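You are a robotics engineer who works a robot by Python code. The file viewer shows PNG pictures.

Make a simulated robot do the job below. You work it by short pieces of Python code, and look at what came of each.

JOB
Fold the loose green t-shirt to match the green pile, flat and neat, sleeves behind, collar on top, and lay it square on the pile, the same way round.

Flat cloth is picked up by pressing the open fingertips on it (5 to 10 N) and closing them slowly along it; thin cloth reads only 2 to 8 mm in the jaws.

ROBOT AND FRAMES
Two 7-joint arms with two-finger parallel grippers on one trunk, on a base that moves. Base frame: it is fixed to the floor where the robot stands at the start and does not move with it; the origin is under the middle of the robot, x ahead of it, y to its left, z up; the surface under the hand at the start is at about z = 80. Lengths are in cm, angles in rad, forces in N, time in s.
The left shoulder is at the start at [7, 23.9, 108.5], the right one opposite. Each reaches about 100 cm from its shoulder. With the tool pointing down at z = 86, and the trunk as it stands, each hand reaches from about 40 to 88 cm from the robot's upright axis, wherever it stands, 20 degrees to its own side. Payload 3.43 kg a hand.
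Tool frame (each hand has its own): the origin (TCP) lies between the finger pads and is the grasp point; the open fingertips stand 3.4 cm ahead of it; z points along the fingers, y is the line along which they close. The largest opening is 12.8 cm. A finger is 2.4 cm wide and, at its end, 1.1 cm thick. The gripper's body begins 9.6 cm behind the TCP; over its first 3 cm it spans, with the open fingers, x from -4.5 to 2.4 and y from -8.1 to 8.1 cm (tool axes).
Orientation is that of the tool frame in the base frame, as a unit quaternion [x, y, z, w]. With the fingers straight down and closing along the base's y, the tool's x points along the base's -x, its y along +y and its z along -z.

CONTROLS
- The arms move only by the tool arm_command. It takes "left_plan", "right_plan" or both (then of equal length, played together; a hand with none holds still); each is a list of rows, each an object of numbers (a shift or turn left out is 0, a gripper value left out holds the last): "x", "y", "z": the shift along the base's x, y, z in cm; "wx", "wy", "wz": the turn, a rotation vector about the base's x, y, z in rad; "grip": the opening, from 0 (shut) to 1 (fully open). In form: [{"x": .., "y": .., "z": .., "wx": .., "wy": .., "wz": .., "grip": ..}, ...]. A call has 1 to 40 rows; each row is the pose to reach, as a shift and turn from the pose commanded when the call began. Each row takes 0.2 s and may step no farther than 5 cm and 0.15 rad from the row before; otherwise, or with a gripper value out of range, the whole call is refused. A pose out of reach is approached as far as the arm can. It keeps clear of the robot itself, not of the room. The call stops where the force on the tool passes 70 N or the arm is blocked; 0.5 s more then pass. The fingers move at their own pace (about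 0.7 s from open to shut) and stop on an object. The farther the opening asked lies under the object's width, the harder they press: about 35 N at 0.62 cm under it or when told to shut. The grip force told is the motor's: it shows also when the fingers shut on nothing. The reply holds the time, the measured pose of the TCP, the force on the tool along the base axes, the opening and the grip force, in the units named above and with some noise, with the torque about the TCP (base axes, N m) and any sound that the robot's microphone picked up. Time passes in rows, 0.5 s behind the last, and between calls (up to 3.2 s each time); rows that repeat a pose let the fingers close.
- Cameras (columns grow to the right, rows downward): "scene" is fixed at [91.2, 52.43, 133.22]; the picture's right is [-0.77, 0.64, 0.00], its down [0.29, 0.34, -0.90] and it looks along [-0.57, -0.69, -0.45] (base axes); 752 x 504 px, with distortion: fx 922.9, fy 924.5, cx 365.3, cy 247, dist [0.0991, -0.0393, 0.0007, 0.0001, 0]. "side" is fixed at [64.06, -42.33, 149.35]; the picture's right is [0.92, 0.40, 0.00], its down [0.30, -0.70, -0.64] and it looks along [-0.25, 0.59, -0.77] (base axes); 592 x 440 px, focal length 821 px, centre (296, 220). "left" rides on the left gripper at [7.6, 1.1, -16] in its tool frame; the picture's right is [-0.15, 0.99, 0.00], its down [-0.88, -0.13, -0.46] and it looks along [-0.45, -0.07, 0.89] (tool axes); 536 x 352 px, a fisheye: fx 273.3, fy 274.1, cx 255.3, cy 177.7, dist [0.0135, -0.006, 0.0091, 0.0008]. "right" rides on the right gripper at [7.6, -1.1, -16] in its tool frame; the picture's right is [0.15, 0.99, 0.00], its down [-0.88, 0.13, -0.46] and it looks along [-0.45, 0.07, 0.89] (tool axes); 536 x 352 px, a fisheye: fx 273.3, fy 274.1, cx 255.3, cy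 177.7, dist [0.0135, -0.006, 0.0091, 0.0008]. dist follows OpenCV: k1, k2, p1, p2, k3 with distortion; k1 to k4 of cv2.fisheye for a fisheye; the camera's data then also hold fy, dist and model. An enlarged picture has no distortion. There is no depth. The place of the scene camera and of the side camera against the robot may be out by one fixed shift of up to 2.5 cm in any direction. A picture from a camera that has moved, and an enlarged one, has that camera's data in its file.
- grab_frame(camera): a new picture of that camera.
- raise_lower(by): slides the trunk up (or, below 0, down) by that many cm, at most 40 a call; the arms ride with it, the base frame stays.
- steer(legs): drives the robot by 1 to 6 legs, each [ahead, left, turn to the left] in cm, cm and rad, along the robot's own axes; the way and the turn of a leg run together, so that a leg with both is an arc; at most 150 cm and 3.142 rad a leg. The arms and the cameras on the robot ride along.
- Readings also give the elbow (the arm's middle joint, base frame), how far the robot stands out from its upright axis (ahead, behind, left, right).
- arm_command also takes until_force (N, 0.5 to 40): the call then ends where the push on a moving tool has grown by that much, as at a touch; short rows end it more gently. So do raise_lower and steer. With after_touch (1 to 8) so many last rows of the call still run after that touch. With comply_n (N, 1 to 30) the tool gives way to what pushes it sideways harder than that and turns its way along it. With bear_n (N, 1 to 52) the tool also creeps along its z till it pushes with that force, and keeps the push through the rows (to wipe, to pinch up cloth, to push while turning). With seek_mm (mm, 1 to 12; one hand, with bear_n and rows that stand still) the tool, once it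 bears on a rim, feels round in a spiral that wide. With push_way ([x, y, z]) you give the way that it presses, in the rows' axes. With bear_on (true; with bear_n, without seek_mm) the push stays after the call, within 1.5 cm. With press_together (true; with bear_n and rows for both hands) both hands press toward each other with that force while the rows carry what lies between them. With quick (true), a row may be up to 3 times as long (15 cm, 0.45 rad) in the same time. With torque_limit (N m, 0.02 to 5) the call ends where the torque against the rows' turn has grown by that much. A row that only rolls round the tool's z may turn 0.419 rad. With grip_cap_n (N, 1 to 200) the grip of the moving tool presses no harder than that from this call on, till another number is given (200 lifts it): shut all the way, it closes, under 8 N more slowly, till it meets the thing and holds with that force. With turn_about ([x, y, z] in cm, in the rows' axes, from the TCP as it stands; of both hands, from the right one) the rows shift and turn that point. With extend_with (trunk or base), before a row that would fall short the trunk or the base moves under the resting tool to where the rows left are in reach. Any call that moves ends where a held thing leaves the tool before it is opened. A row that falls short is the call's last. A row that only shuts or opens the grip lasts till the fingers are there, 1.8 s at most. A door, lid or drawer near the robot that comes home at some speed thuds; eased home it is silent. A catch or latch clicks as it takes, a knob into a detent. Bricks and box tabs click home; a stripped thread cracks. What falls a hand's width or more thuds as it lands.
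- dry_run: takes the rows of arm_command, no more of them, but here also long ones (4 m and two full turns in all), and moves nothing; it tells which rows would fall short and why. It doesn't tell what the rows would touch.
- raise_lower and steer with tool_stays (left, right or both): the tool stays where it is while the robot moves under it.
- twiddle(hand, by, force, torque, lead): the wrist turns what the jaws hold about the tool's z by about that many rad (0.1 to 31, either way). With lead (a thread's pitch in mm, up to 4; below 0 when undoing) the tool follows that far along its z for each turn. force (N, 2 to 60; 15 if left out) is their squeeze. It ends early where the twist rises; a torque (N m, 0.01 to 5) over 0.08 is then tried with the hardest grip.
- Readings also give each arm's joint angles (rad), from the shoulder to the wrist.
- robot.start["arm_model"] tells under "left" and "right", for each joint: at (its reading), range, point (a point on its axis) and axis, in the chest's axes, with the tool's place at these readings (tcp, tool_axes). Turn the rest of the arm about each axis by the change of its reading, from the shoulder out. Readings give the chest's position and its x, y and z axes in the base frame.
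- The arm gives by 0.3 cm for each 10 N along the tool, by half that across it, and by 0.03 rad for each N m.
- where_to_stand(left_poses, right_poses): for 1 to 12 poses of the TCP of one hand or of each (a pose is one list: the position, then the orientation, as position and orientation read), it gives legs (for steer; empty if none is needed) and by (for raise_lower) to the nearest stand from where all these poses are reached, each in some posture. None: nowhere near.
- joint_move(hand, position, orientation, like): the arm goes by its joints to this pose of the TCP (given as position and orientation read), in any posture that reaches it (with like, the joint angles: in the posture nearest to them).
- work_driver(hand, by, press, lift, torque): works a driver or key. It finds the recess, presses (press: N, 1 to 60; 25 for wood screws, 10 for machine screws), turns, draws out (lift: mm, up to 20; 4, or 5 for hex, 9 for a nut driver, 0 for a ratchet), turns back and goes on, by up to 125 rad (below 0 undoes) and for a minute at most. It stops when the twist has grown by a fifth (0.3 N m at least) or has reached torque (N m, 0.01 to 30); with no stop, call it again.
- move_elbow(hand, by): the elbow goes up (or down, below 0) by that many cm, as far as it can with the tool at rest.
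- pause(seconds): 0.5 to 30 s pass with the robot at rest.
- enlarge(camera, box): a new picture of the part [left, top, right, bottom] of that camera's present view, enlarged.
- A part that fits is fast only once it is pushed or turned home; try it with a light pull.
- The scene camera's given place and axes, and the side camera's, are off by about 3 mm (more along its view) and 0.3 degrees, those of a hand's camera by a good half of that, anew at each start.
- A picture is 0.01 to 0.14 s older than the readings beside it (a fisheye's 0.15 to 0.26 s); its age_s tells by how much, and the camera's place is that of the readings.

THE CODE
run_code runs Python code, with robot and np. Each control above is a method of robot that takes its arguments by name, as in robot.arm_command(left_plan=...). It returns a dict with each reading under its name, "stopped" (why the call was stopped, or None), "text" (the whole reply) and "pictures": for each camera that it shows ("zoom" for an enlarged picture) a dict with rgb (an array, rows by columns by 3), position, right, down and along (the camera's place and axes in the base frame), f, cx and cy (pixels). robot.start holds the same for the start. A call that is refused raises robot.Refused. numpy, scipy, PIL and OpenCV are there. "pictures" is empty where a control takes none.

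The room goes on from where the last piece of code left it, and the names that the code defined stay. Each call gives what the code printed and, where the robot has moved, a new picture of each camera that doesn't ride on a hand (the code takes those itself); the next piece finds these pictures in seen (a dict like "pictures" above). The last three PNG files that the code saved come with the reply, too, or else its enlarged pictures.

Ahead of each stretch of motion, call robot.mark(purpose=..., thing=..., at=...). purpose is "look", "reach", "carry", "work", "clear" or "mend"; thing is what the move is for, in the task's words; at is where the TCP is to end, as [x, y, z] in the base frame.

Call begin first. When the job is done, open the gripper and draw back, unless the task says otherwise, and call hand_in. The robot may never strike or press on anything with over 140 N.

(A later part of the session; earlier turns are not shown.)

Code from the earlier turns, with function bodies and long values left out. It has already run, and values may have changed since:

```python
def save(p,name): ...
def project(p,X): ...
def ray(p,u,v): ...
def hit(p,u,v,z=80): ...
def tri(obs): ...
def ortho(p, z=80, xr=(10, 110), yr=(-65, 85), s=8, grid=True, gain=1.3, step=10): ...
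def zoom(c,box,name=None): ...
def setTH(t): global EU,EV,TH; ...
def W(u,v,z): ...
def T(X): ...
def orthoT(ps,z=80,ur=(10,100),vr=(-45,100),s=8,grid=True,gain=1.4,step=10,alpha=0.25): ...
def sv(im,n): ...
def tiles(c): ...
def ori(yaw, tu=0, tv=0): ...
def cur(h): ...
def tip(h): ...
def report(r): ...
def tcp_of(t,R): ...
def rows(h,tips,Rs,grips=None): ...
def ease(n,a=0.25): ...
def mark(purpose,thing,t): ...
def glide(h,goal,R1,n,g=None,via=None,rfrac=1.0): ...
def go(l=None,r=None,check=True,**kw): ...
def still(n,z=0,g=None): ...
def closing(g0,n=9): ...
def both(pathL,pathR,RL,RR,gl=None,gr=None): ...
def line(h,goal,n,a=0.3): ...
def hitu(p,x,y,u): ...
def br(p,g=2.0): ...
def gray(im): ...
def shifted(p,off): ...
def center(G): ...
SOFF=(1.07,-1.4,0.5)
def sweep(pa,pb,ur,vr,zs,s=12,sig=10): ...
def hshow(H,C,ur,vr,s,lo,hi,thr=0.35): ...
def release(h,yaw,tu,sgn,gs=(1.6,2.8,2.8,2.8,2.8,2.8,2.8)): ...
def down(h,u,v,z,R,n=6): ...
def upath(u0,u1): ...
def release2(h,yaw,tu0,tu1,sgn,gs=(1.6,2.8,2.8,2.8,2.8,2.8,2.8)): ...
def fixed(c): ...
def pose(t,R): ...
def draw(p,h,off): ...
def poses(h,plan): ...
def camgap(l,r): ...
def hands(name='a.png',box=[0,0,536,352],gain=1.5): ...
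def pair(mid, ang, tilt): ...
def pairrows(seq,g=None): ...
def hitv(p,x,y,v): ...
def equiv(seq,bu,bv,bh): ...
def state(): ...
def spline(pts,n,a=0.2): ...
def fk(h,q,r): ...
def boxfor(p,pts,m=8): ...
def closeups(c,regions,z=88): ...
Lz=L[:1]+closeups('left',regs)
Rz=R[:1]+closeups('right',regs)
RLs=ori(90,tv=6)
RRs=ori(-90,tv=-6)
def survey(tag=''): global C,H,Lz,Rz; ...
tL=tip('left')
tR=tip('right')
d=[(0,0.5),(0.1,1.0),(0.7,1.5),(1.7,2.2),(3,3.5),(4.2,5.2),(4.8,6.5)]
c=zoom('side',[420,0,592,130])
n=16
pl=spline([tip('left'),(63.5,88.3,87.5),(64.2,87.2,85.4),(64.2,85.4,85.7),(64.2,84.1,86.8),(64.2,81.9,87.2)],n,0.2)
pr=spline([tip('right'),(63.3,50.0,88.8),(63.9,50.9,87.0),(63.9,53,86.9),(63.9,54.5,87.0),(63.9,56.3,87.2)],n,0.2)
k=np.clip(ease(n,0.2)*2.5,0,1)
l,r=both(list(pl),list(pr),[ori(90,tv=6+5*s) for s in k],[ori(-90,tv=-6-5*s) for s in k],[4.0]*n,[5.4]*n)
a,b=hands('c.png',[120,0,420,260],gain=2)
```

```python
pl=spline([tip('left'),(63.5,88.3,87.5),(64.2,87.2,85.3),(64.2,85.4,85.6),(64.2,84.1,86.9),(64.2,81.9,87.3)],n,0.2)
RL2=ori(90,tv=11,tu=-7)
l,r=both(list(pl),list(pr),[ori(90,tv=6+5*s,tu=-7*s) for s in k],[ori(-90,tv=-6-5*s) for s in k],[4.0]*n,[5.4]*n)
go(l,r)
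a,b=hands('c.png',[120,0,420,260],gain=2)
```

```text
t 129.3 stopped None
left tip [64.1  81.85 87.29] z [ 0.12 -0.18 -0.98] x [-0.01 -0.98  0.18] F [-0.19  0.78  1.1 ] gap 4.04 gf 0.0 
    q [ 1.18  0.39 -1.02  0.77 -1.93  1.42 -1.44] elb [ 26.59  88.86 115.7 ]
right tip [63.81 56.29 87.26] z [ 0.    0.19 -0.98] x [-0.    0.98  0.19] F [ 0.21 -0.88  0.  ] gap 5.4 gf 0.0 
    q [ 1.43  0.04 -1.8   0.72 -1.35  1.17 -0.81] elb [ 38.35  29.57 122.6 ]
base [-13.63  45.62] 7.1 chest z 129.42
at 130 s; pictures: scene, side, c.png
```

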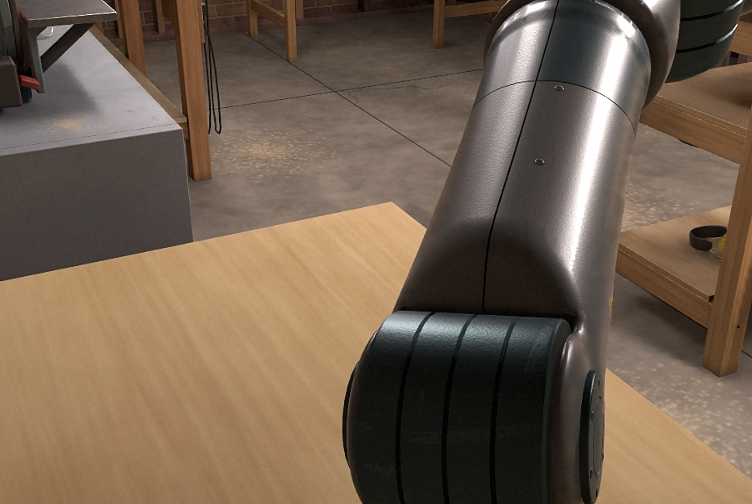

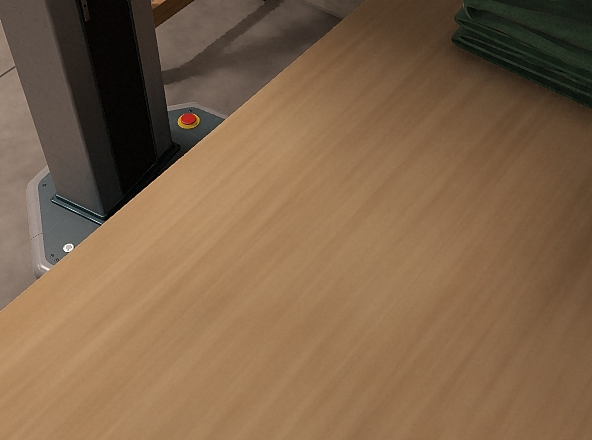

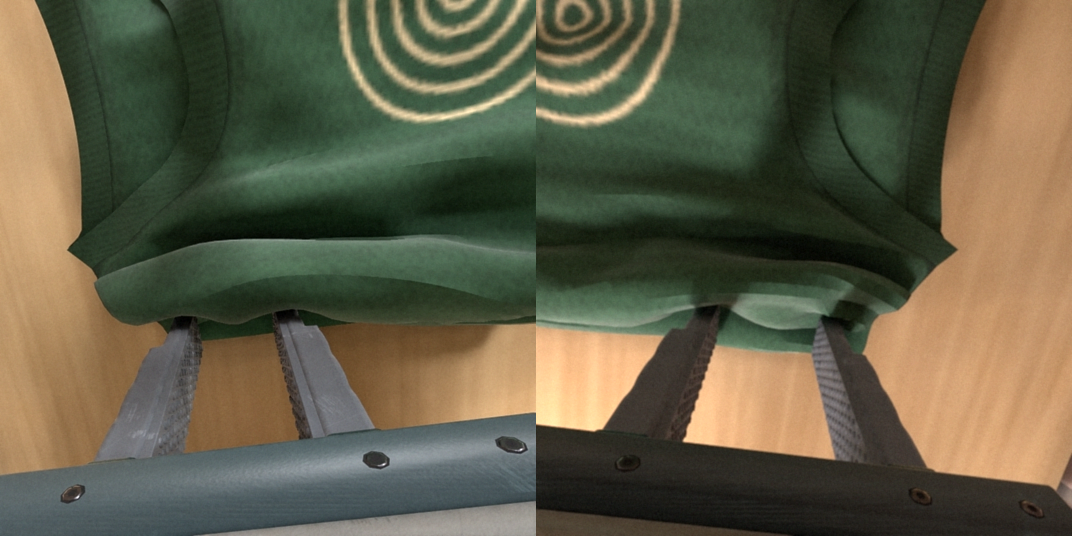

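```python
mark('clear','folded t-shirt on the pile',(62,88.5,93.5))
tL=tip('left');tR=tip('right')
d=[(0,0.4,0.05),(0,1.3,0.15),(0,2.4,0.4),(-0.2,3.6,1.0),(-0.6,4.9,2.3),(-1.3,6,4.2),(-1.8,6.5,5.6),(-2,6.6,6.2)]
l,r=both([tL+np.array([u,a,b]) for u,a,b in d],[tR+np.array([u,-a,b]) for u,a,b in d],[ori(90,tv=11-5*b/6.2,tu=-7) for u,a,b in d],[ori(-90,tv=-11+5*b/6.2) for u,a,b in d])
go(l,r)
survey()
c=zoom('side',[420,0,592,130]); sv(br(c,2.2),'c.png')
```

```text
t 132.0 stopped None
left tip [62.08 88.5  93.53] z [ 0.13 -0.11 -0.99] x [-0.01 -0.99  0.11] F [ 0.24 -0.15  0.4 ] gap 4.04 gf 0.0 
    q [ 1.23  0.53 -1.01  0.93 -1.95  1.54 -1.4 ] elb [ 24.45  93.9  118.2 ]
right tip [61.78 49.67 93.44] z [-0.    0.1  -0.99] x [0.   0.99 0.1 ] F [-0.59 -0.55 -0.1 ] gap 5.4 gf 0.1 
    q [ 1.57  0.22 -1.85  1.05 -1.37  1.24 -0.64] elb [ 39.43  22.12 128.4 ]
base [-13.63  45.62] 7.1 chest z 129.35
68   -     -     -    87.7  87.8  85.1  87.2  87.1  87.2  87.4  87.4  89.8  88.6   -     -     -     -  
65   -     -     -     -    88.0  87.7   -    87.0   -    87.7  87.5   -    88.6  86.9   -     -     -  
62   -     -    86.1   -    87.7  88.6  87.7  87.7  88.8  88.8  88.3  88.0  88.7   -     -     -     -  
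58   -     -    85.8   -    90.0  88.8  88.0  88.4  88.3  88.8   -    88.3  88.3   -     -     -     -  
54   -     -    84.5   -     -    88.0  87.9  87.8   -    88.9  87.7  88.3  87.0   -     -     -     -  
50   -     -     -     -     -    87.8  87.7  87.5   -    89.2  89.1   -     -     -     -     -     -  
46   -     -     -    85.4   -    89.9  88.3  91.9  87.5  86.6  86.8  85.7   -     -     -     -     -  
42   -     -     -     -    85.5   -    90.7   -    85.8  85.9  87.1  85.5   -     -     -     -     -  
38   -     -     -     -     -    86.3   -     -    84.0   -     -     -     -     -     -     -     -  
      85    83    81    79    77    75    73    71    69    67    65    63    61    59    57    55    53
[ 58.35  83.01 113.36] [ 60.66  55.31 113.5 ]
at 132 s; pictures: scene, side, a.png, b.png, c.png
```

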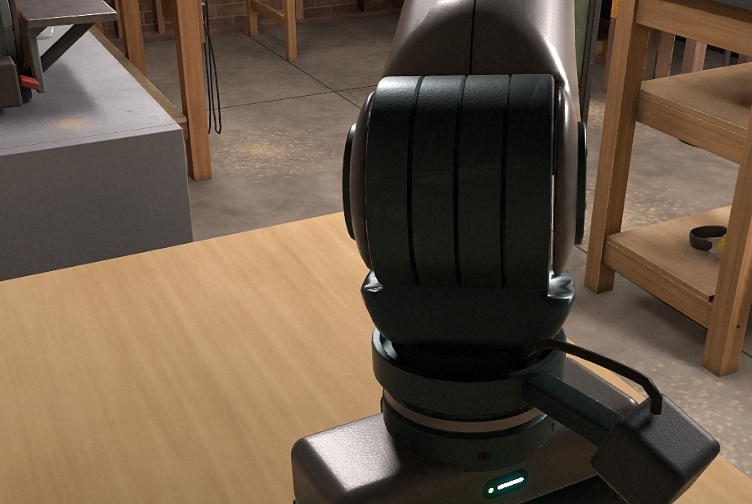

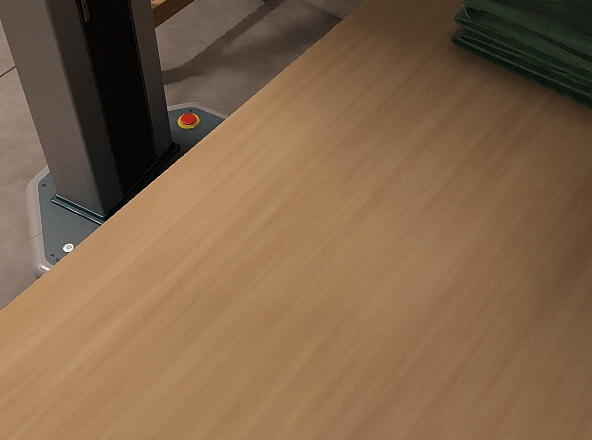

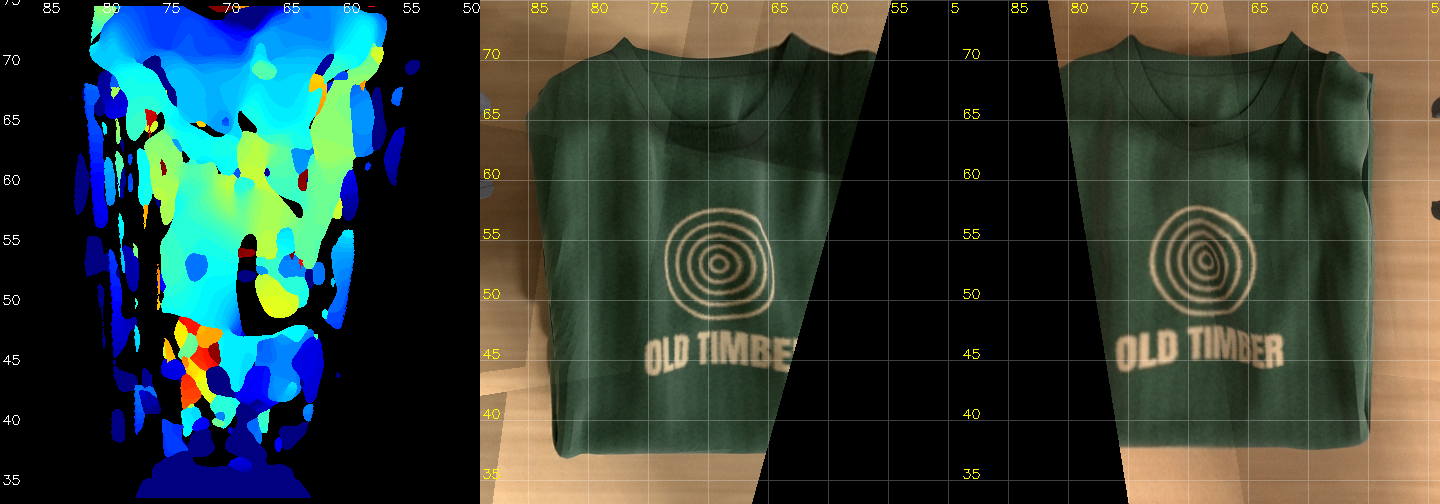

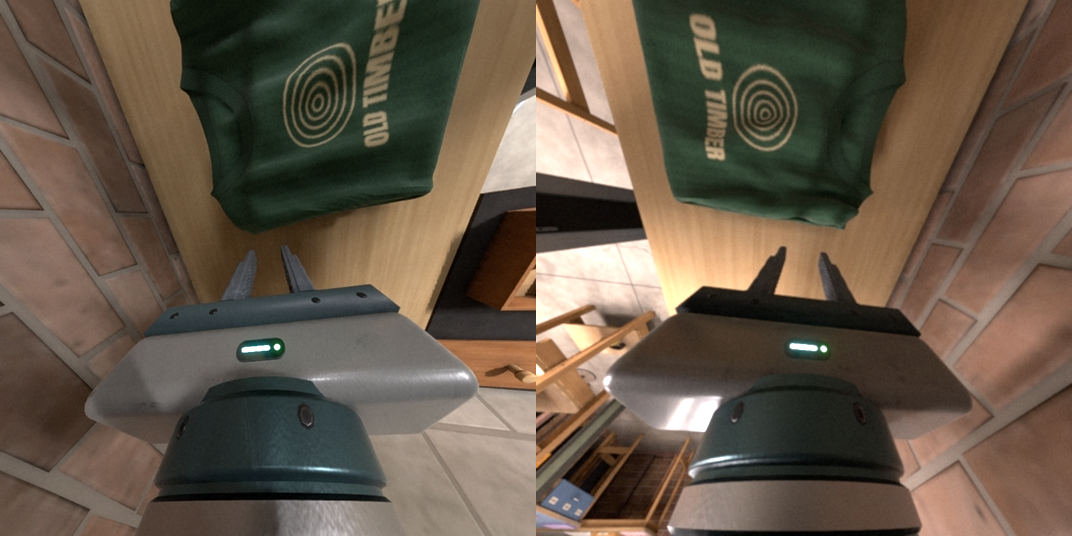

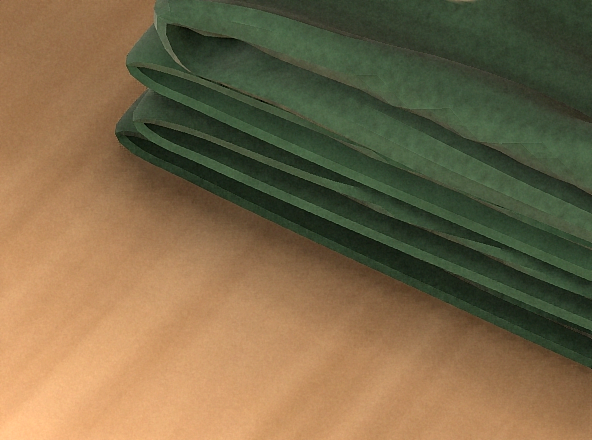

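```python
s2=zoom('side',[440,0,592,70]); sv(br(s2,2.4),'a.png')
a=closeups('left',[(36,73,74,88)],z=87.5)[0]; b=closeups('right',[(36,73,50,62)],z=88)[0]
sv(np.hstack([br(a,2.4),br(b,2.4)]),'b.png')
ur=(33,75);vr=(49,89)
sv(np.hstack([orthoT(q,z=89.5,ur=ur,vr=vr,s=16,step=5,gain=2.3,alpha=0.12) for q in (Lz,Rz)]),'c.png')
```

```text
at 132 s; pictures: a.png, b.png, c.png
```

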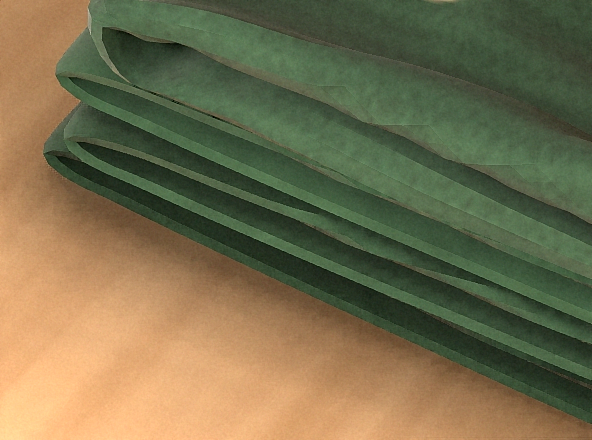

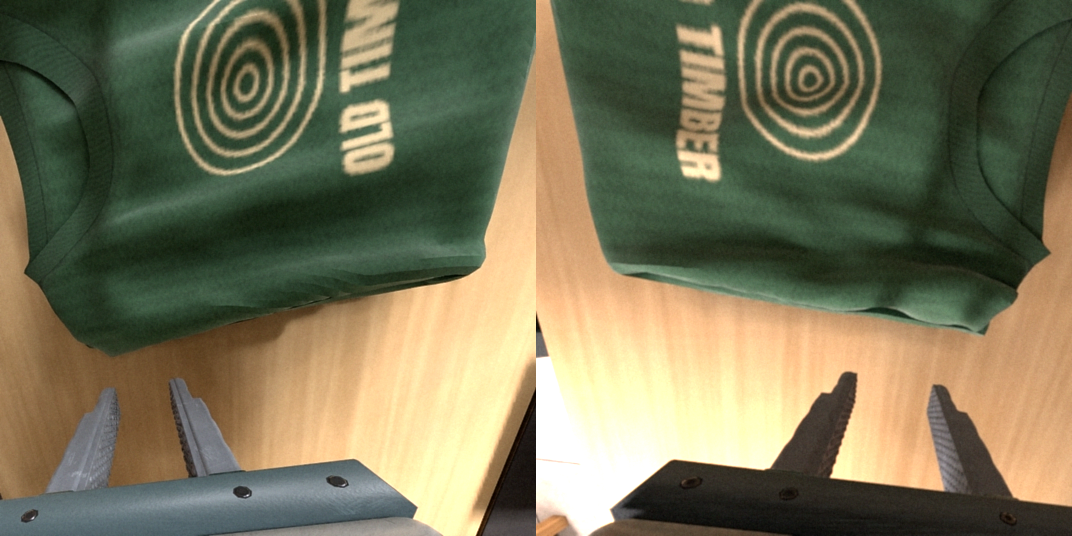

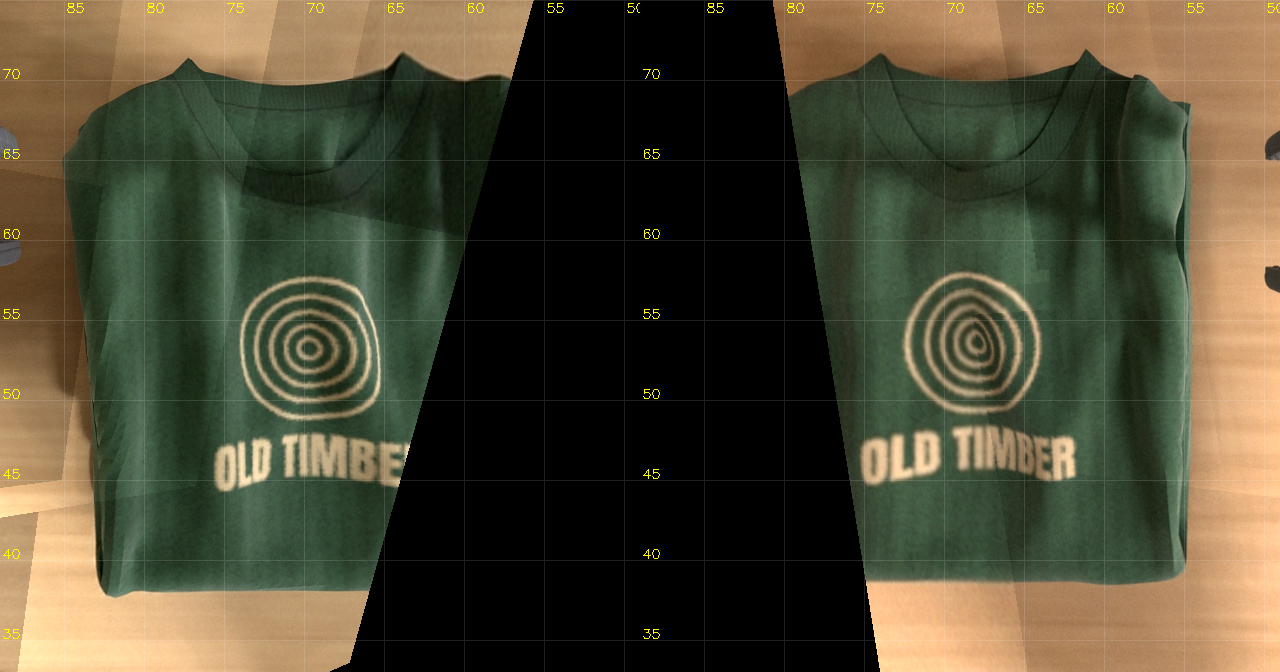

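```python
q=shifted(s2,SOFF)
print('pile top edge',[hitv(q,*p,55.4) for p in [(100,82),(300,168),(560,292)]])
print('pile bottom edge',[hitv(q,*p,55.4) for p in [(100,202),(300,298),(560,415)]])
for v in (56.3,57.3): print('rim',v,[hitv(q,*p,v) for p in [(170,3),(300,43),(450,90),(580,138)]])
ur=(36,62);vr=(52,64)
H2,C2=sweep([q,shifted(zoom('side',[500,0,592,70]),SOFF)],Rz+[b],ur,vr,np.arange(85,92,0.1),s=16,sig=10)
for u in (58,55,52,49,46,43,40):
    rr=int((ur[1]-u)*16); print(u,' '.join('%5.1f'%H2[rr,int((vr[1]-v)*16)] if C2[rr,int((vr[1]-v)*16)]>0.35 else '  -  ' for v in range(62,54,-1)))
```

```text
pile top edge [array([38.29, 55.4 , 85.63]), array([45.6 , 55.4 , 85.52]), array([54.68, 55.4 , 84.96])]
pile bottom edge [array([39.11, 55.4 , 81.07]), array([46.7, 55.4, 80.7]), array([55.95, 55.4 , 80.54])]
rim 56.3 [array([39.77, 56.3 , 88.81]), array([44.3 , 56.3 , 89.23]), array([49.31, 56.3 , 89.66]), array([53.55, 56.3 , 89.77])]
rim 57.3 [array([39.37, 57.3 , 88.09]), array([43.96, 57.3 , 88.5 ]), array([49.03, 57.3 , 88.94]), array([53.31, 57.3 , 89.06])]
58   -     -     -     -     -     -     -     -  
55   -     -     -     -     -     -     -     -  
52   -     -     -     -     -    86.6  86.6   -  
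49  86.9   -     -    88.7  88.8  89.5  88.4  86.0
46  86.8  86.8   -    85.3  85.3  86.3  88.4  88.3
43   -     -     -    85.6  85.7   -    85.9  88.3
40   -     -     -     -     -     -     -    85.8
at 132 s; pictures: 590_zoom.png
```

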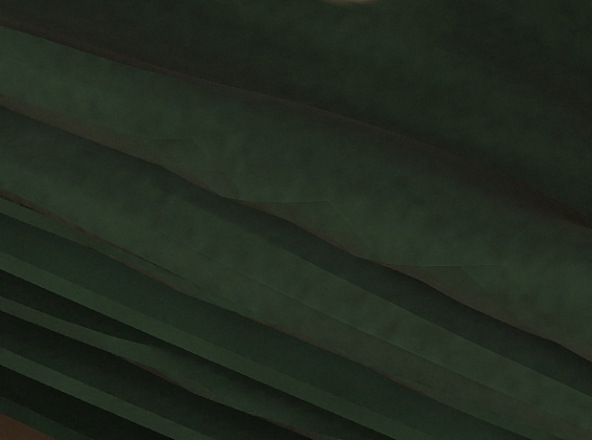

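```python
mark('clear','folded t-shirt on the pile',(44,88,108))
l=glide('left',(44,88,108),ori(90,tv=6),10,g=12.8,via=(58,89,106))
r=glide('right',(44,50,108),ori(-90,tv=-6),10,g=12.8,via=(58,49,106))
go(l,r)
survey()
sv(np.hstack([orthoT(q,z=88.3,ur=(30,78),vr=(49,89),s=16,step=5,gain=2.0,alpha=0.1) for q in (Lz,Rz)]),'c.png')
```

```text
t 134.5 stopped None
left tip [ 43.98  88.02 108.  ] z [-0.   -0.1  -0.99] x [ 0.   -0.99  0.1 ] F [-0.41  0.    0.  ] gap 12.8 gf 0.1 
    q [ 1.44  0.92 -1.21  1.65 -1.55  1.78 -0.96] elb [ 14.52 105.71 126.6 ]
right tip [ 44.05  50.01 108.03] z [ 0.    0.1  -0.99] x [0.   0.99 0.1 ] F [ 0.31 -0.85  0.  ] gap 12.8 gf 0.0 
    q [ 1.87  0.4  -1.81  1.8  -1.32  1.29 -0.1 ] elb [ 37.    14.23 140.4 ]
base [-13.63  45.62] 7.1 chest z 129.05
68  87.5  87.8  88.1  88.5  88.0  87.4  87.4  87.4  89.3  87.6  87.6  87.6  88.4  88.7  89.9  89.8  88.6
65  87.3  87.2  91.9  88.3  88.3  88.0  87.4  87.3  88.1  87.9  87.7  87.9  88.7  85.6   -     -    88.2
62  88.4  88.8  89.5  88.4  88.8  88.7  88.1  87.5  89.2  89.1  88.1  88.4  88.7  88.7  91.6  86.1   -  
58  88.6  89.4  86.2  88.5  88.9  89.1  88.4  88.8  89.3  89.1  88.7  88.6  88.7  89.1  88.9  90.2  90.2
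54   -    90.0  90.1  88.5  88.9  88.4  88.2  88.1  88.4  89.2  85.9  88.6  88.8  88.8  90.4  90.6   -  
50  85.4  89.9  89.4  88.7  89.0  89.3  88.1  87.8  87.7  89.1  89.4  89.1  88.9  89.1  89.9  89.3  89.3
46   -     -     -     -    89.6  89.5  88.7  88.1  87.8  88.1  90.9  89.5  89.3  88.8  91.7  89.3  89.3
42  88.6  88.7  89.9   -    88.8  89.3  86.9  88.2  87.9  87.9  89.1  89.3  89.1  89.1  90.5  90.6  88.9
38  88.8  88.9   -    85.5   -     -     -     -     -    92.1  92.5  92.6  92.4  89.3  89.2  89.0  89.0
      85    83    81    79    77    75    73    71    69    67    65    63    61    59    57    55    53
[ 42.82  82.41 128.09] [ 42.88  55.62 128.08]
at 134 s; pictures: scene, side, a.png, b.png, c.png
```

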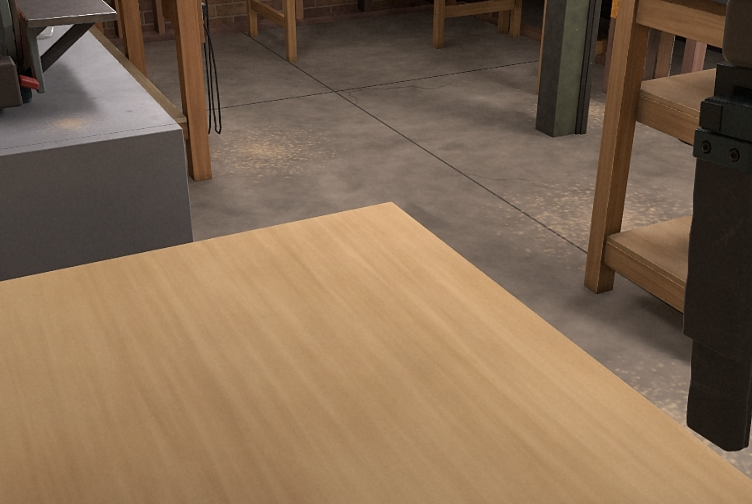

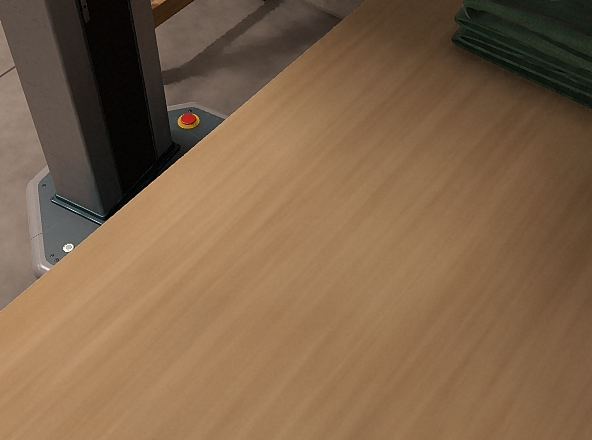

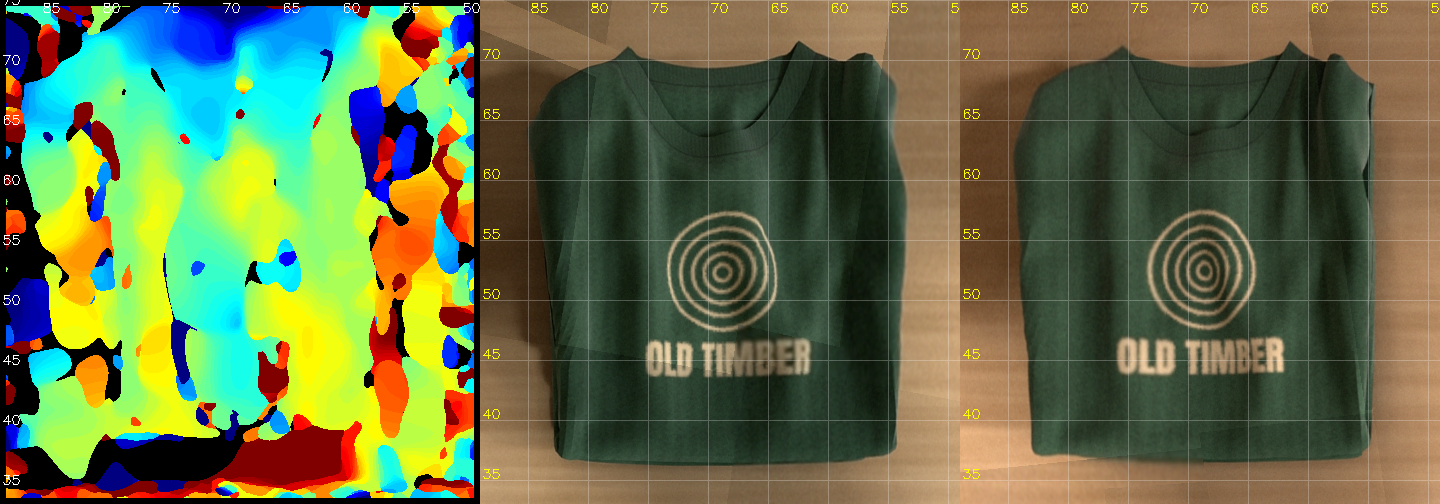

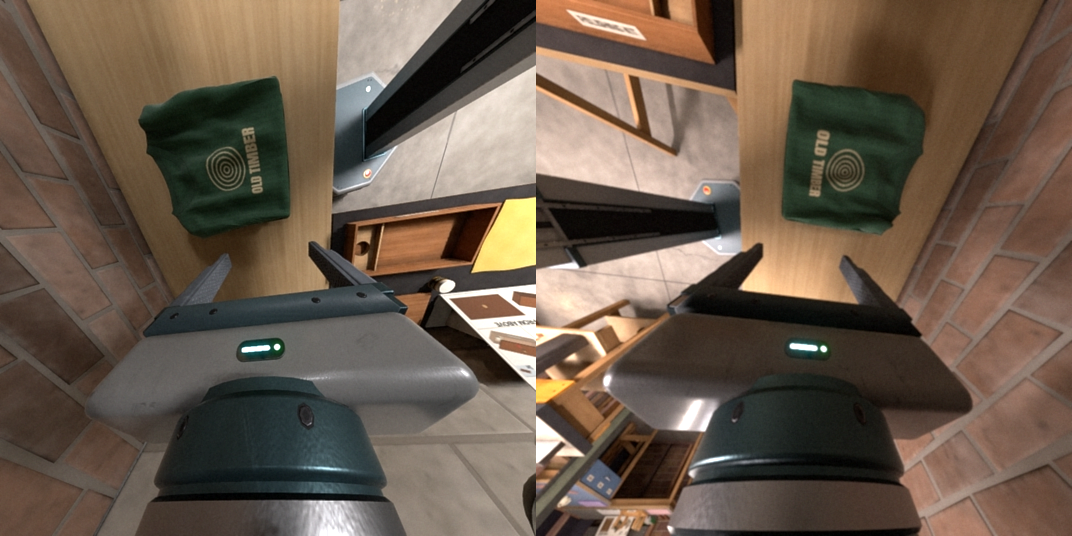

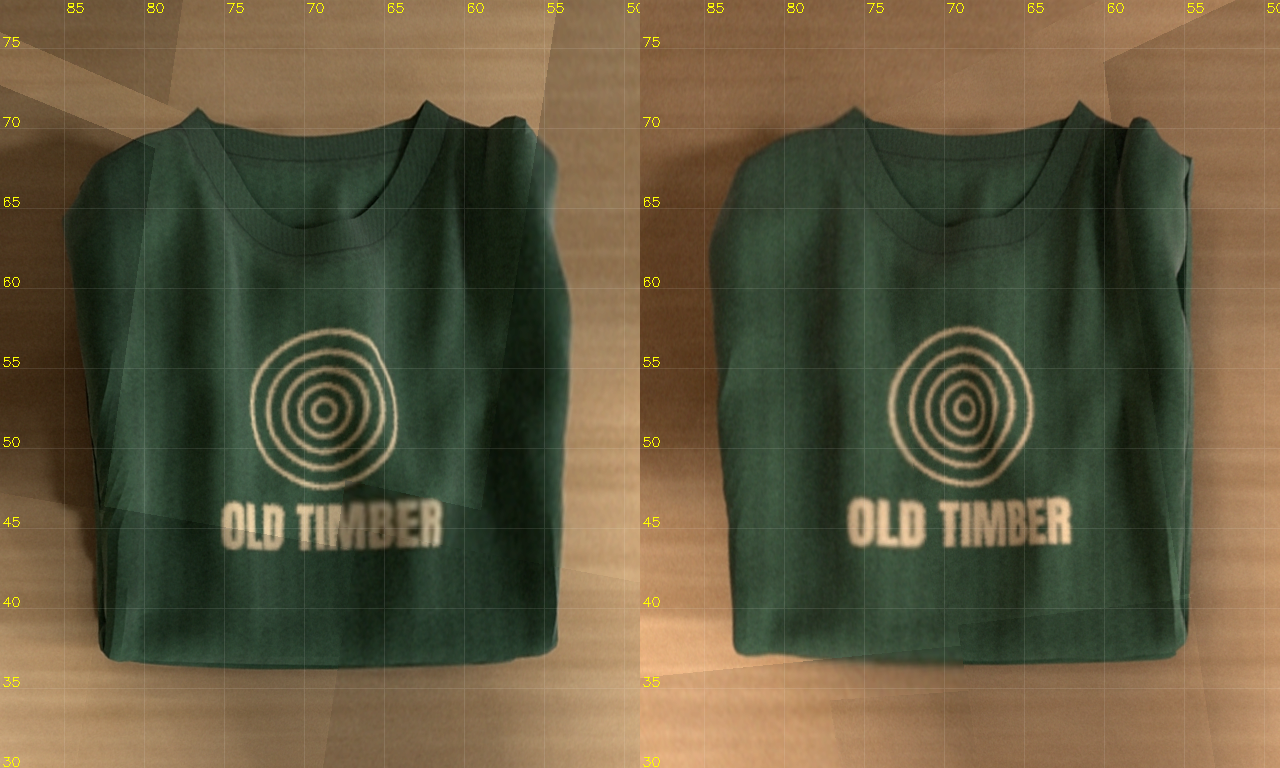

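Request:
hand_in()

```text
Handed in.
```

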